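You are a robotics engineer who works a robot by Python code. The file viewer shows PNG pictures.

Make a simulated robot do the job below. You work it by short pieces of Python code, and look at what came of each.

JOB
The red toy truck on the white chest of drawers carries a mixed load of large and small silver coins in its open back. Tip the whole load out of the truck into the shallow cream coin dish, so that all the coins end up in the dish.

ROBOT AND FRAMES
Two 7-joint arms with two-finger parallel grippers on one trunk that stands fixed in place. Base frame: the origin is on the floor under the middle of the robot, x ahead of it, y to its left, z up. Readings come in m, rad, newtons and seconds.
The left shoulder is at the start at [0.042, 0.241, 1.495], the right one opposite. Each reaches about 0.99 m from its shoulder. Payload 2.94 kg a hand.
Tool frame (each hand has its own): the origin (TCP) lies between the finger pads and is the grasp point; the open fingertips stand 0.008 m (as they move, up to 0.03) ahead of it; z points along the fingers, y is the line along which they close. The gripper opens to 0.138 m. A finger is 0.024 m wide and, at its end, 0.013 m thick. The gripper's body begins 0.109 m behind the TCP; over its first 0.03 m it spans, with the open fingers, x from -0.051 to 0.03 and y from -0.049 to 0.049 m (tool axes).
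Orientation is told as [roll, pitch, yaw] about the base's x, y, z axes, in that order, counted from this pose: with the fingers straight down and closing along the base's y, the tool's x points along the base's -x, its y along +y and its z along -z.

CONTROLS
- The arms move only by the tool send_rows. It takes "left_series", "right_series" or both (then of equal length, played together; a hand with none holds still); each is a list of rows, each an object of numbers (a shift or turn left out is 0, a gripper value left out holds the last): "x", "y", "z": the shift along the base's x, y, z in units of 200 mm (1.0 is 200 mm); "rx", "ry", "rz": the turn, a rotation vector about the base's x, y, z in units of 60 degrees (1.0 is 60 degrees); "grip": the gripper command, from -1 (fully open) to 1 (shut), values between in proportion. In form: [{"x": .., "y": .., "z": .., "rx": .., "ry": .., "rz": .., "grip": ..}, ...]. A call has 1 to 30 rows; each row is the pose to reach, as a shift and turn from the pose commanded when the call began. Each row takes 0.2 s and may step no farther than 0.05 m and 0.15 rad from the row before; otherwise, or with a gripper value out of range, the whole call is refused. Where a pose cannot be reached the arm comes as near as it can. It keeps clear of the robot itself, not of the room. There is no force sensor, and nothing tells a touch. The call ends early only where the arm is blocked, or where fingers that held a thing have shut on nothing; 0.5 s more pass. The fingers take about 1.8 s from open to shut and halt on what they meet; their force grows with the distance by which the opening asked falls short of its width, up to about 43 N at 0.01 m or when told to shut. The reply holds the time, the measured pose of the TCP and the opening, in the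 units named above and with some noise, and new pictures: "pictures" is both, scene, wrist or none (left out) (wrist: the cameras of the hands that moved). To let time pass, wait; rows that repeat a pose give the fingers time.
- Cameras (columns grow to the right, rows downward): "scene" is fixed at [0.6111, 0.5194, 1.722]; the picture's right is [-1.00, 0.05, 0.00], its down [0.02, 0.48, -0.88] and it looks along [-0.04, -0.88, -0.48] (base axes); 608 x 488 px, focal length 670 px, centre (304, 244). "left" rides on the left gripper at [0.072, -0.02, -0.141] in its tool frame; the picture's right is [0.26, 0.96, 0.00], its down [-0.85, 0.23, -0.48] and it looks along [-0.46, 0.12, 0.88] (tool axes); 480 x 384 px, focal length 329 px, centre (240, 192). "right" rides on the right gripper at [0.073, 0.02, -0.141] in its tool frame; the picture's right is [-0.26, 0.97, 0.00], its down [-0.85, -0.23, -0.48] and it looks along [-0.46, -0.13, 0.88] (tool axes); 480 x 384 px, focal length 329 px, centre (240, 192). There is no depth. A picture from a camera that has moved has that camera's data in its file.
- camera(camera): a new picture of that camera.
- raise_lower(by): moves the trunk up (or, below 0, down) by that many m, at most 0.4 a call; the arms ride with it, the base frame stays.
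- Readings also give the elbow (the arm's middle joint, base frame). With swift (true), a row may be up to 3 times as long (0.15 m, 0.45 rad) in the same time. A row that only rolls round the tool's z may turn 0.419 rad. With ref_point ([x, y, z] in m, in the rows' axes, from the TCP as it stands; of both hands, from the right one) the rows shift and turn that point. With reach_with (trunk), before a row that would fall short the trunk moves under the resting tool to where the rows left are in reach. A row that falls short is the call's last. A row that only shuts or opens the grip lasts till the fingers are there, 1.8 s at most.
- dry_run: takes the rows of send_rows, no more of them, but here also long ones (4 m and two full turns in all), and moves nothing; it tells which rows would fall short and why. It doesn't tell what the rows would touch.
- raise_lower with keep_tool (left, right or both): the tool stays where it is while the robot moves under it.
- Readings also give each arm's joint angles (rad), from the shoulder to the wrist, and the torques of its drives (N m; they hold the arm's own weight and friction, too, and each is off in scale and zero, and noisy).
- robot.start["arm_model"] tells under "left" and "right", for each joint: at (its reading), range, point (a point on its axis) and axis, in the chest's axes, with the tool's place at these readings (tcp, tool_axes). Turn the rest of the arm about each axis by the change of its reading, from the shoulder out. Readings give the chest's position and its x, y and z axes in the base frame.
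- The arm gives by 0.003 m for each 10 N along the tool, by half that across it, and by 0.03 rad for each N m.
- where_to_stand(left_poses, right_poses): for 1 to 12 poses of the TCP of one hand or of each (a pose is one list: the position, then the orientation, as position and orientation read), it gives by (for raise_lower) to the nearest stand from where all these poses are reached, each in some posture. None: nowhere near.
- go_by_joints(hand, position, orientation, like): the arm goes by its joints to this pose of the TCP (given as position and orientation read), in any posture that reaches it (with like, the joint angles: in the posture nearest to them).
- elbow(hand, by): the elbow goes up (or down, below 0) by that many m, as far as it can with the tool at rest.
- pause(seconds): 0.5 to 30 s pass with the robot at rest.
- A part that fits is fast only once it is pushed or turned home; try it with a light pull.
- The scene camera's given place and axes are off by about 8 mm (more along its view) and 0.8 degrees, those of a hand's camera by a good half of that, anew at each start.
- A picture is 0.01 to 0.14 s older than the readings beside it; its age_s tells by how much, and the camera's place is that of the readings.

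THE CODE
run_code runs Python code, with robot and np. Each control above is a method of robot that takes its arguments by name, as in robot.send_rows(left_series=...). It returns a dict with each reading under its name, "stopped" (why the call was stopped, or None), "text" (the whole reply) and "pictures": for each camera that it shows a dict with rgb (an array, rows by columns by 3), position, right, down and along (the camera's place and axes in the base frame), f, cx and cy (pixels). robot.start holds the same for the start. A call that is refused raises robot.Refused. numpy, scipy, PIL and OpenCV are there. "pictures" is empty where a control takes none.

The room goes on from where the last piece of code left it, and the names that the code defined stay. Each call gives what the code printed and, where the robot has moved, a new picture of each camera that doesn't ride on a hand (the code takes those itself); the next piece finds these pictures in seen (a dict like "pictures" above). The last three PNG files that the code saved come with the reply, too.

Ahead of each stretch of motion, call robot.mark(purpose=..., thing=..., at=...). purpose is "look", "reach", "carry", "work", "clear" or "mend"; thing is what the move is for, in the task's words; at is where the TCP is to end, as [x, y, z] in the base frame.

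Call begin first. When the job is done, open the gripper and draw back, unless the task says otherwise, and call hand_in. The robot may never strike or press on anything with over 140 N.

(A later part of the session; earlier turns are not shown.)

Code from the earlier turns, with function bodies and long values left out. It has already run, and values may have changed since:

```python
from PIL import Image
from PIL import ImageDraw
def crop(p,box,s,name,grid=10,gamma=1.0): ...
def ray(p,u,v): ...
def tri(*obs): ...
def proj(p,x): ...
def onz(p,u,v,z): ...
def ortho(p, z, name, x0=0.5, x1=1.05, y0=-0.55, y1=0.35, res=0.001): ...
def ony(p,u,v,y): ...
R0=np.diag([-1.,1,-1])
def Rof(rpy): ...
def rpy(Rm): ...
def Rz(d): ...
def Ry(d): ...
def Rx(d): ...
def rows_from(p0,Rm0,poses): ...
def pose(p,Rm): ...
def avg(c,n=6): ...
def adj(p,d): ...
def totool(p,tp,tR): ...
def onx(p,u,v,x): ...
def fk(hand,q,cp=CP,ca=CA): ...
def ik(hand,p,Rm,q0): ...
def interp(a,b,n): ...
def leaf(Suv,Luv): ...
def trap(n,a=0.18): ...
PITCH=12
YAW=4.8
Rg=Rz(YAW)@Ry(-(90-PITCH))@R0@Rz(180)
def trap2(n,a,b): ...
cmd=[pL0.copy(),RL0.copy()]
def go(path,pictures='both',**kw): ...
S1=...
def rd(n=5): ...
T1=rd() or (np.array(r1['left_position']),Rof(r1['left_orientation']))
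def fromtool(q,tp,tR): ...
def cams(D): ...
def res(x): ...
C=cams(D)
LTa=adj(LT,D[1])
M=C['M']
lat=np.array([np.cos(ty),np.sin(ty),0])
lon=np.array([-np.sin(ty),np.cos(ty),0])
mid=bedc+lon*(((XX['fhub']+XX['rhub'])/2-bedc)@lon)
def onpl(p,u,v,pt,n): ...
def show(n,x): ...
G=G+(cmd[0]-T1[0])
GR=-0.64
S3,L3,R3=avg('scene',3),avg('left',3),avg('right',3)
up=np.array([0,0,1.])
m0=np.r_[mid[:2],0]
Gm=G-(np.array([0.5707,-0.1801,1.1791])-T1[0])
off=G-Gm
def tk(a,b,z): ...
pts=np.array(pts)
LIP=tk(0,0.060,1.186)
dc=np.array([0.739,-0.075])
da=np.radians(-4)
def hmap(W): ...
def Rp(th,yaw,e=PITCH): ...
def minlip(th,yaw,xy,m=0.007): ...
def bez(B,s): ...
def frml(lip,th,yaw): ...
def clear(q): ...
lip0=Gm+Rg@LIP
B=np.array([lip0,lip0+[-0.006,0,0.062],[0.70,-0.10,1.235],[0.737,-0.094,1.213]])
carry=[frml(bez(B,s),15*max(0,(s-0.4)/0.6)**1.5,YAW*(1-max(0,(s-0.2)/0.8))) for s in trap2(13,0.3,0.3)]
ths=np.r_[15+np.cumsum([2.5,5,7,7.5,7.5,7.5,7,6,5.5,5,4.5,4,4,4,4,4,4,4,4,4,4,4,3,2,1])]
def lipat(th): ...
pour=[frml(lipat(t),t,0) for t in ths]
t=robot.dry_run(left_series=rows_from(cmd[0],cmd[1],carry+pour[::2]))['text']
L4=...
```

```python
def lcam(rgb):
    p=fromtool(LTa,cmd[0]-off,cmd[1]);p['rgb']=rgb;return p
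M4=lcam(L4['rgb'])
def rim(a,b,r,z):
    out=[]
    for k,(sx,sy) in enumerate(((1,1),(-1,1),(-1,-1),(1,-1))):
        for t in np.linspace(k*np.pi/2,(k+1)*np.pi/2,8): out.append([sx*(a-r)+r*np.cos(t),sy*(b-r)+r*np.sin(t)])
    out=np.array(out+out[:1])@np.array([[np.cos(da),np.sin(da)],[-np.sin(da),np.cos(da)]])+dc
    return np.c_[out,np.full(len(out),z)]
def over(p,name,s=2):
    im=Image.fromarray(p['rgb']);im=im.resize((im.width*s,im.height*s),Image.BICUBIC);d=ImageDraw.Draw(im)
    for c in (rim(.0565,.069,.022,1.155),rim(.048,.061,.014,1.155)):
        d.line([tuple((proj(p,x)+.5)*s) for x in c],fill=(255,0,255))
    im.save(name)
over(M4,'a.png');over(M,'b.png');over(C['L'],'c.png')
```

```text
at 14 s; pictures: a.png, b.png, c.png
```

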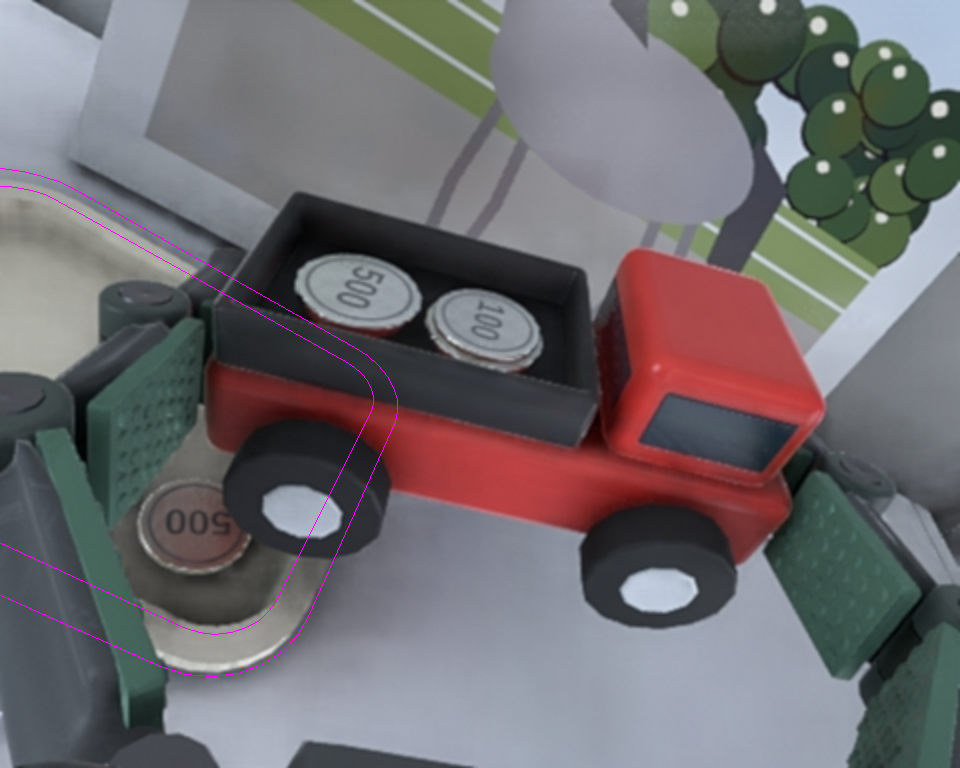

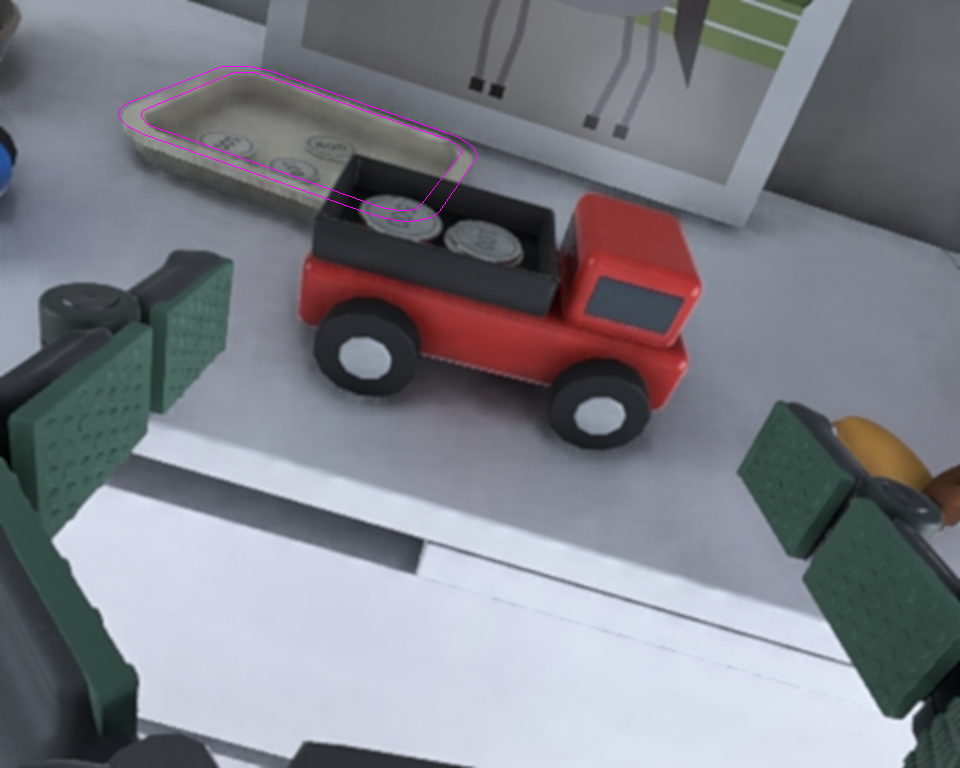

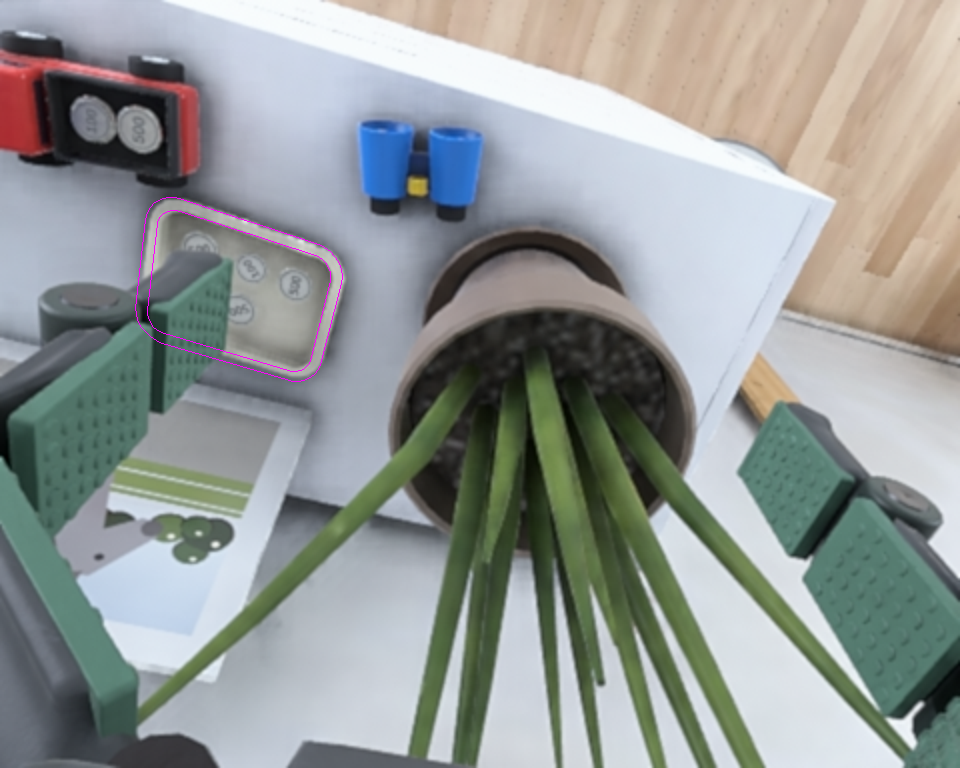

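```python
robot.mark(purpose='work',thing='tip the coins out of the red toy truck into the cream coin dish',at=[float(a) for a in pour[-1][0].round(3)])
r5=go(pour)
S5,L5,R5=avg('scene',3),avg('left',3),avg('right',3)
crop(L5,(0,0,480,384),2,'a.png',grid=40,gamma=0.7);crop(R5,(280,60,480,270),5,'b.png',grid=20,gamma=0.8);crop(S5,(100,280,360,488),4,'c.png',grid=20,gamma=0.8)
```

```text
stopped None pos [0.7619, -0.0676, 1.2366] cmd [ 0.7627 -0.0663  1.2367] roterr [0.38 0.12 0.02] gap 0.1248 q [1.243, 0.326, -1.574, 1.377, -0.133, -1.293, 1.019] elbow [0.3952, 0.2566, 1.3639] tq [29.31, 4.16, 10.91, 1.79, -1.7, -0.78, -0.08] chest [0.0012, -0.0007, 1.4705]
at 19 s; pictures: scene, a.png, b.png, c.png
```

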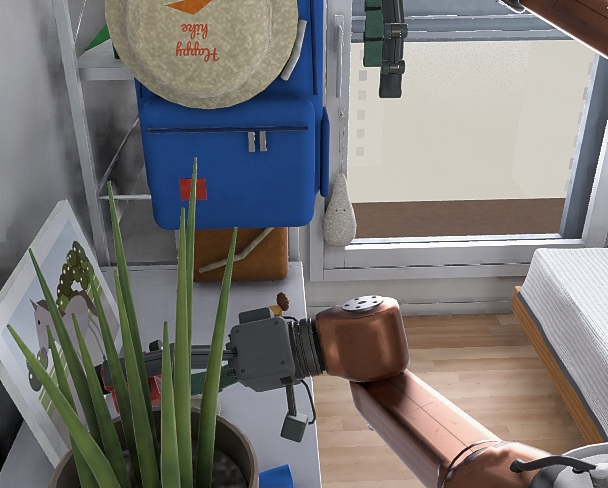

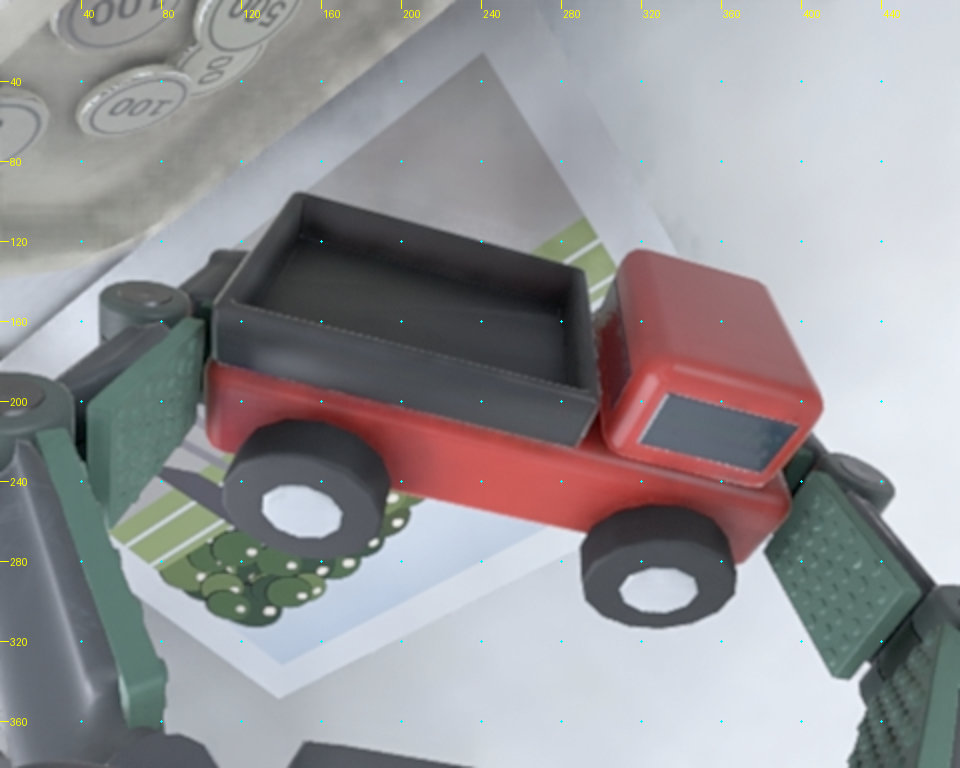

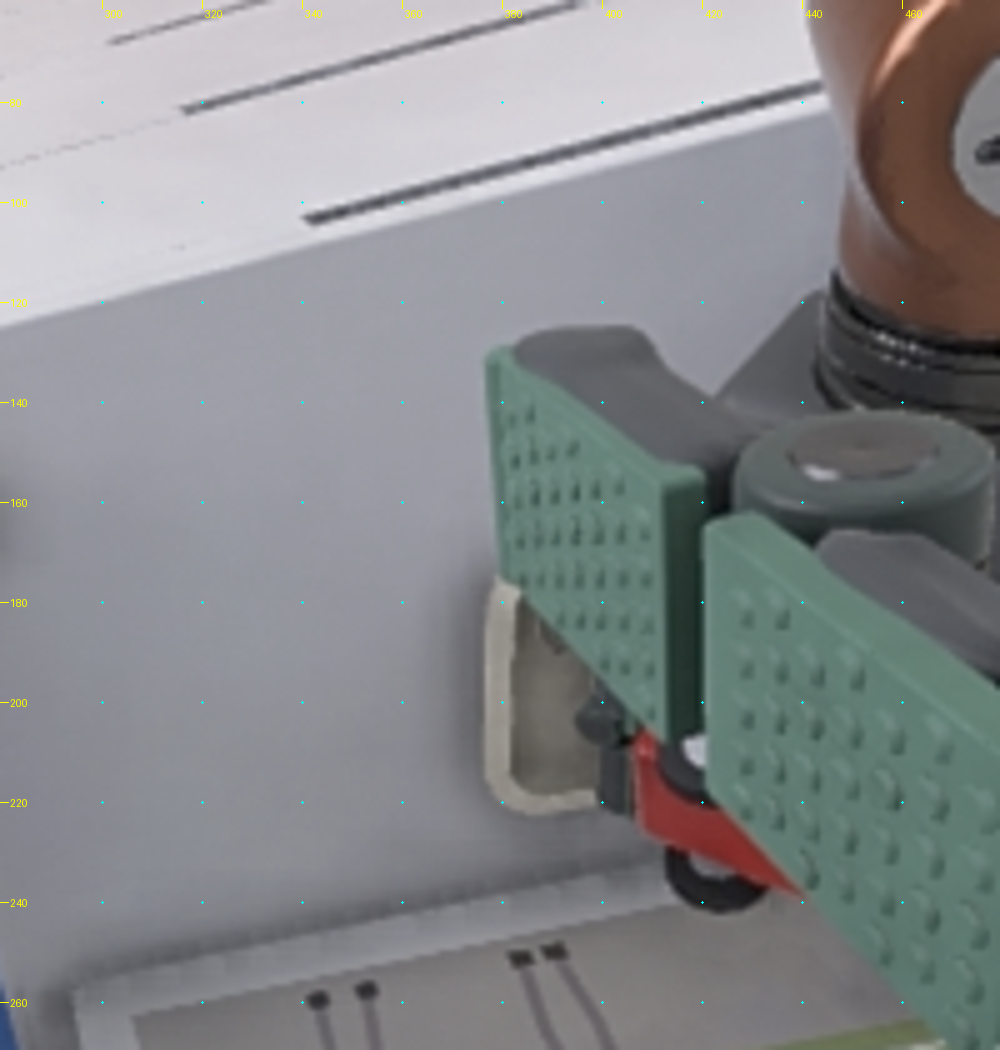

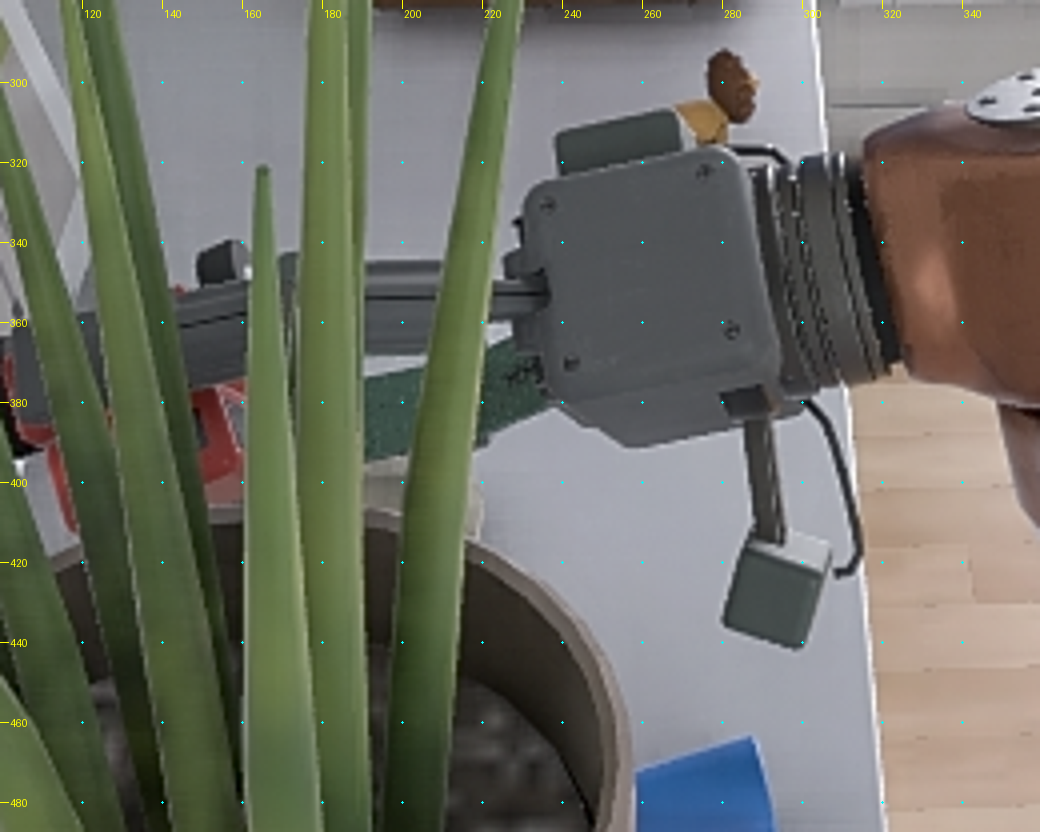

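```python
Gd=G+[-0.001,0,-0.0003]
B=np.array([cmd[0],[0.73,-0.11,1.275],[0.635,-0.175,1.265],Gd])
n=25
rr=np.r_[trap2(19,0.15,0.2),np.ones(n-19)]
back=[(bez(B,s),Rp(130*(1-r),YAW*r),GR) for s,r in zip(trap2(n,0.15,0.35),rr)]
print([round(float(clear(q)),3) for q in back]);print([q[0].round(3).tolist() for q in back[-8:]])
t=robot.dry_run(left_series=rows_from(cmd[0],cmd[1],back))['text'];print(t)
if 'every row' in t and min(clear(q) for q in back[:20])>0.008:
    robot.mark(purpose='carry',thing='red toy truck',at=[float(a) for a in Gd.round(3)])
    r6=go(back)
    S6,L6,R6=avg('scene',3),avg('left',5),avg('right',3)
    crop(L6,(0,0,480,384),2,'a.png',grid=40,gamma=0.8);crop(L6,(0,20,245,140),5,'b.png',grid=20,gamma=1.3);crop(S6,(200,280,380,430),6,'c.png',grid=20,gamma=0.8)
```

```text
[0.019, 0.019, 0.019, 0.021, 0.018, 0.022, 0.023, 0.024, 0.024, 0.024, 0.026, 0.029, 0.041, 0.04, 0.038, 0.033, 0.027, 0.021, 0.028, 0.019, 0.011, 0.005, -0.0, -0.003, -0.004]
[[0.647, -0.171, 1.2], [0.645, -0.173, 1.19], [0.644, -0.174, 1.181], [0.644, -0.174, 1.173], [0.644, -0.175, 1.167], [0.644, -0.175, 1.162], [0.644, -0.175, 1.16], [0.644, -0.175, 1.159]]
every row is in reach
stopped None pos [0.6426, -0.1756, 1.1597] cmd [ 0.6444 -0.1748  1.1585] roterr [ 0.02 -0.09  0.27] gap 0.1248 q [1.641, -0.119, -2.201, 1.344, 0.492, -1.531, -0.637] elbow [0.3747, 0.0727, 1.4452] tq [24.29, 7.45, 5.26, -3.04, -0.85, -1.38, 0.07] chest [0.0006, -0.0019, 1.4702]
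at 24 s; pictures: scene, a.png, b.png, c.png
```

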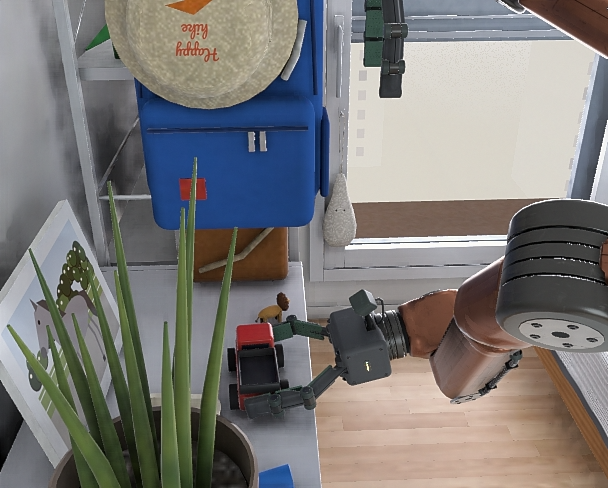

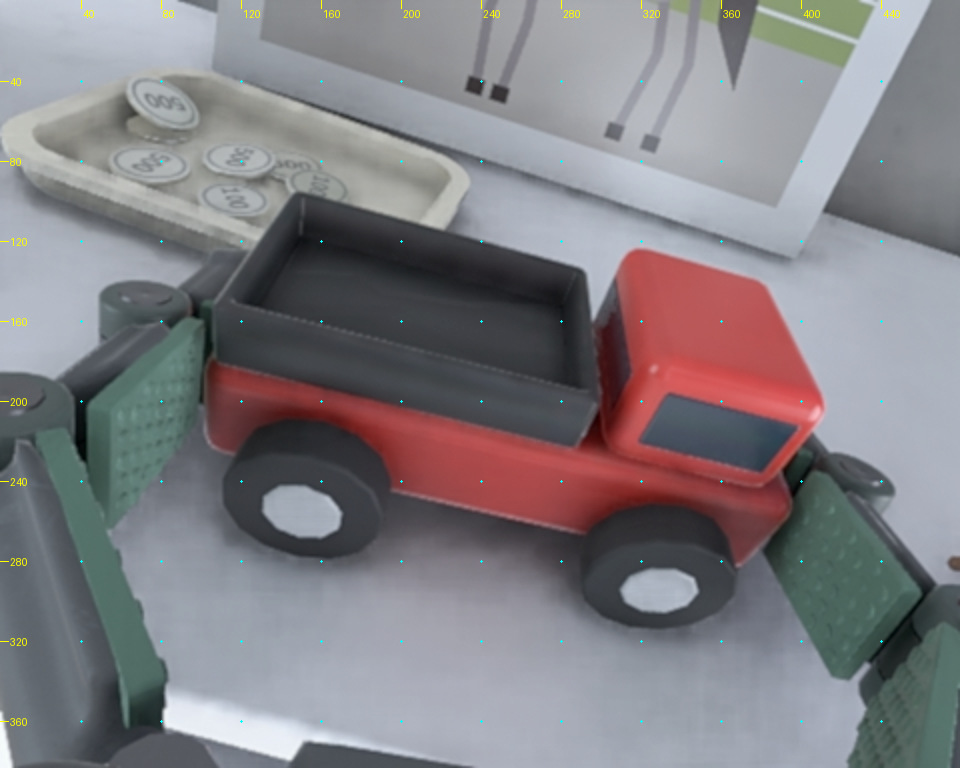

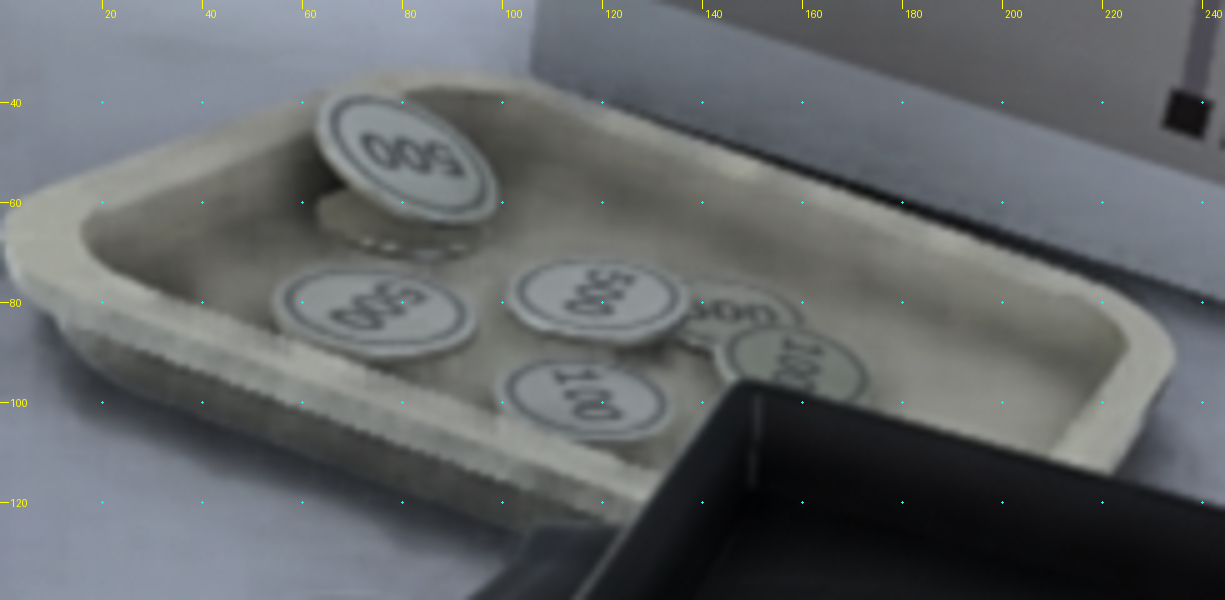

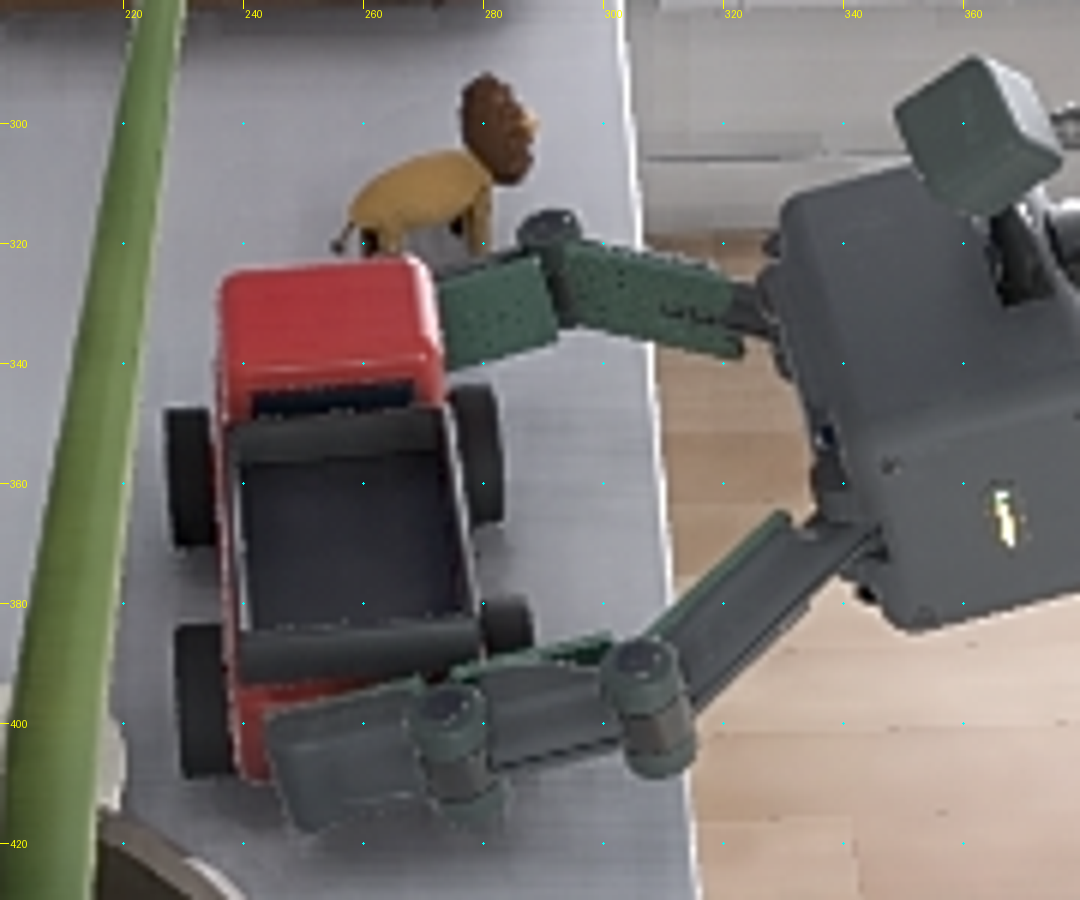

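```python
E=Gd-lat*0.085+up*0.125
robot.mark(purpose='clear',thing='red toy truck',at=[float(a) for a in E.round(3)])
B=np.array([Gd,Gd-lat*0.04+up*0.025,Gd-lat*0.07+up*0.07,E])
r7=go([(Gd,Rg,-1)]+[(bez(B,s),Rg,-1) for s in trap2(9,0.4,0.3)])
S7,L7,R7=avg('scene',3),avg('left',6),avg('right',3)
crop(L7,(0,0,480,384),2,'a.png',grid=40,gamma=0.9)
M7=lcam(L7['rgb']);u,v=proj(M7,np.r_[dc,1.15]).astype(int)
crop(L7,(u-90,v-60,u+90,v+60),7,'b.png',grid=20,gamma=1.3);crop(R7,(240,60,480,280),4,'c.png',grid=20,gamma=0.8)
```

```text
stopped None pos [0.5581, -0.1822, 1.2828] cmd [ 0.5597 -0.1824  1.2835] roterr [ 0.05  0.02 -0.02] gap 0.1381 q [1.866, -0.003, -1.962, 1.759, 0.616, -1.794, -0.663] elbow [0.3776, 0.0784, 1.538] tq [22.41, 10.09, 7.38, -2.31, -1.08, -1.36, -0.1] chest [0.0017, -0.0002, 1.4687]
at 27 s; pictures: scene, a.png, b.png, c.png
```

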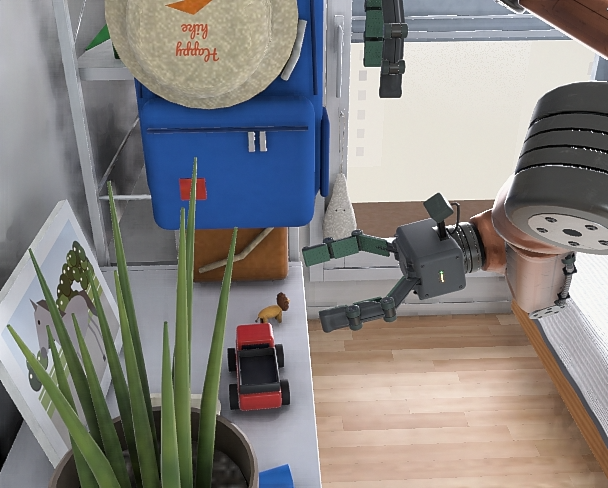

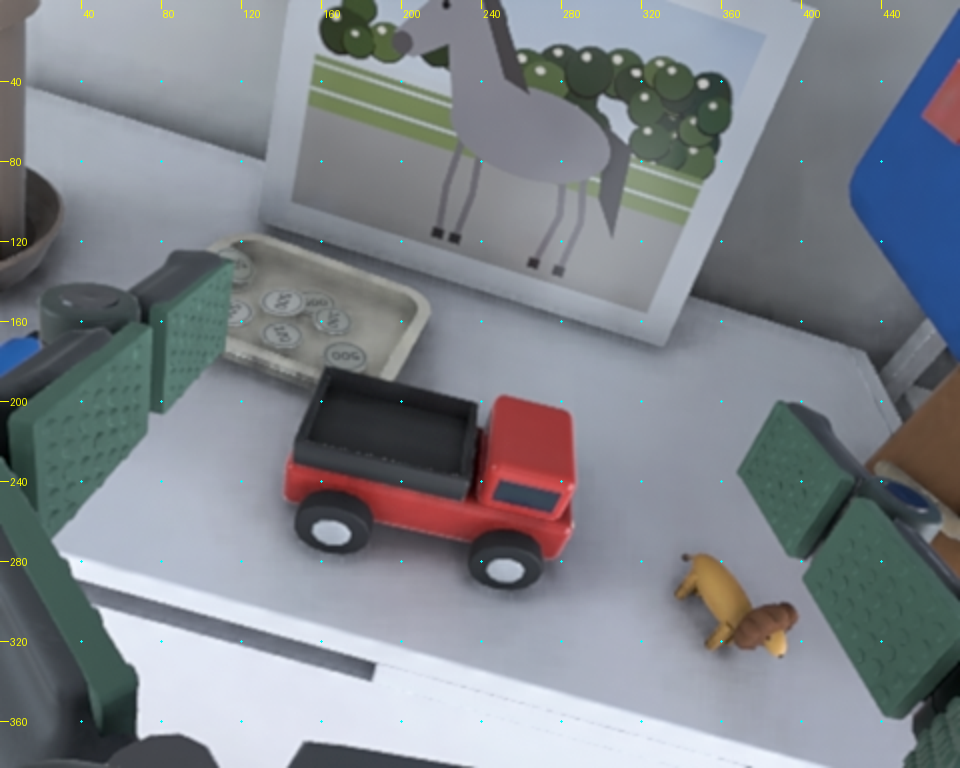

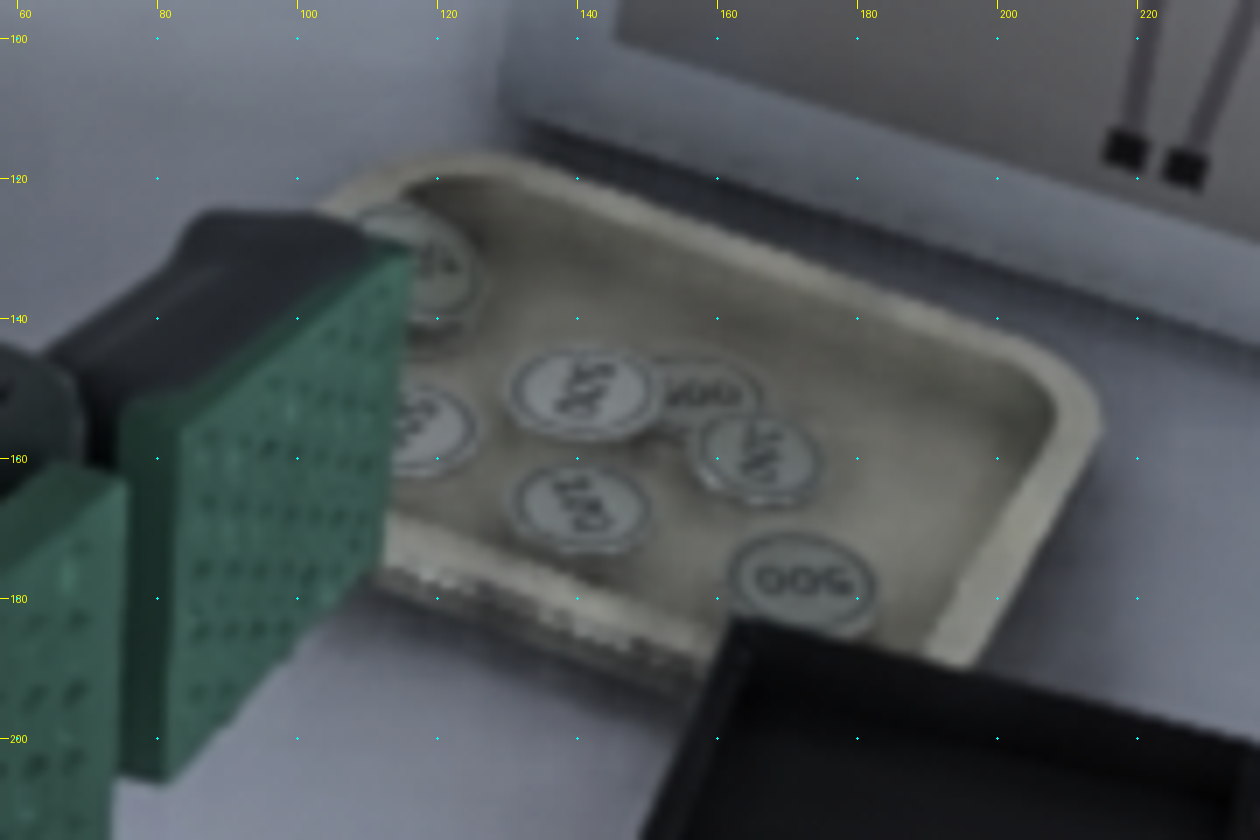

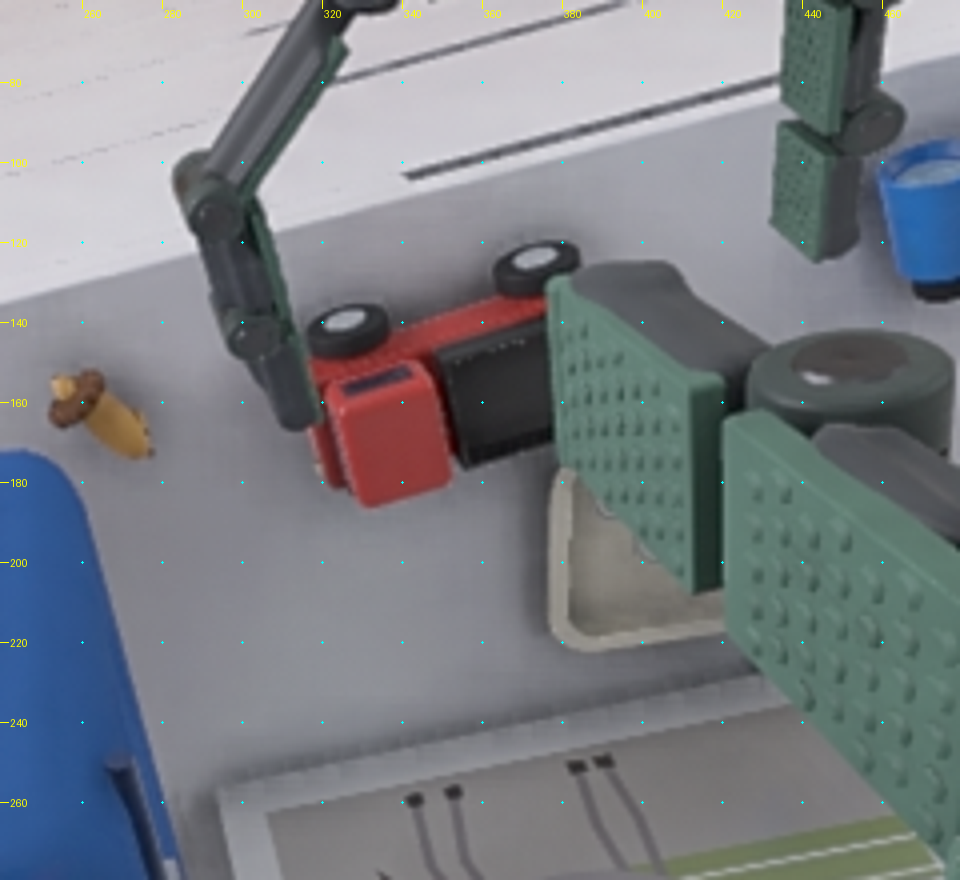

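```python
M6=fromtool(LTa,Gd-off,Rg);M6['rgb']=L6['rgb']
M3=fromtool(LTa,G-off,Rg);M3['rgb']=L3['rgb']
print('leaning',tri((M6,81,51),(M7,116.5,132.5)))
print('500a',tri((M6,74.5,81),(M7,116,155.5)),'100',tri((M6,116.5,98.5),(M7,140.5,167)),'new500',tri((M6,119.5,79),(M7,141,150.5)),'new100',tri((M6,158,93),(M7,165.5,159.5)))
print('under',onz(M6,63,62,1.142),onz(M6,96,67,1.142))
# bed floor against the top of the stacks
o=mid+lat*0.022
print('floor',onpl(M3,220,137,o,lat).round(4),'wall top',onpl(M3,222,116,o,lat).round(4),'stack top',tri((M3,179.5,143),(C['L'],69,64)))
crop(L6,(40,25,130,100),12,'a.png',grid=20,gamma=1.0)
d=np.abs(S7['rgb'].astype(int)-S1['rgb']).max(2);Image.fromarray(np.clip(d*4,0,255).astype(np.uint8)).resize((912,732)).save('b.png')
```

```text
leaning (array([ 0.7699, -0.0227,  1.145 ]), [[0.5, -0.2], [-0.4, 0.1]])
500a (array([ 0.7337, -0.0377,  1.1386]), [[1.7, -0.7], [-1.1, 0.5]]) 100 (array([ 0.7305, -0.0691,  1.1362]), [[0.4, -0.1], [-0.3, 0.1]]) new500 (array([ 0.7613, -0.0577,  1.1361]), [[0.4, -0.1], [-0.3, 0.1]]) new100 (array([ 0.7595, -0.0896,  1.1354]), [[0.1, -0.0], [-0.1, 0.0]])
under [ 0.7481 -0.0201  1.142 ] [ 0.7566 -0.0409  1.142 ]
floor [ 0.6585 -0.1521  1.1745] wall top [ 0.6584 -0.1506  1.1856] stack top (array([ 0.6355, -0.1373,  1.1791]), [[-1.5, 0.6], [-0.6, 0.2]])
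at 27 s; pictures: a.png, b.png
```

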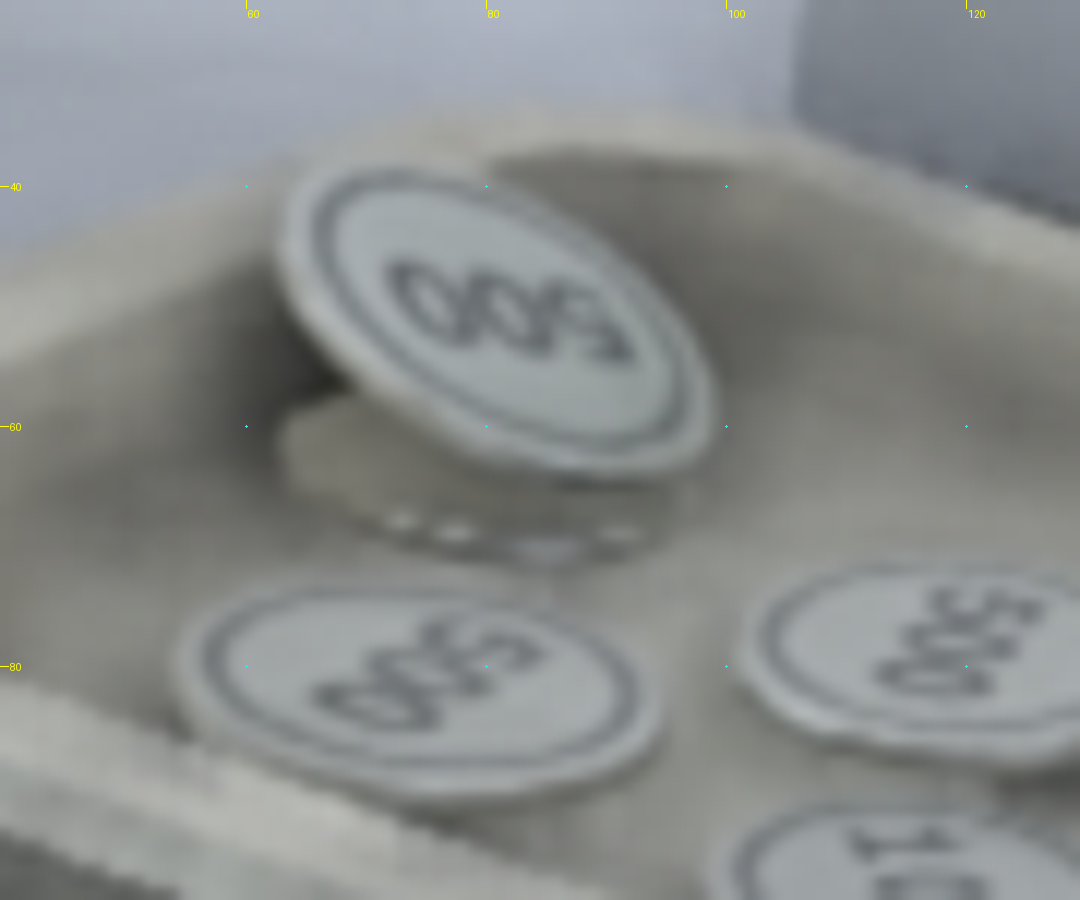

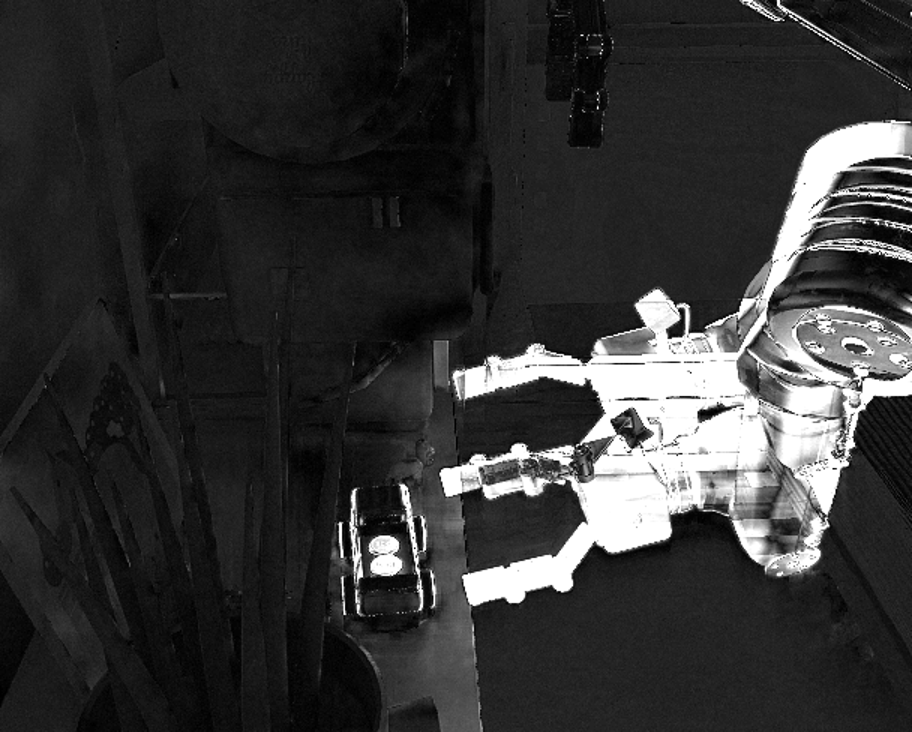

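Request:
hand_in()

```text
Handed in.
```

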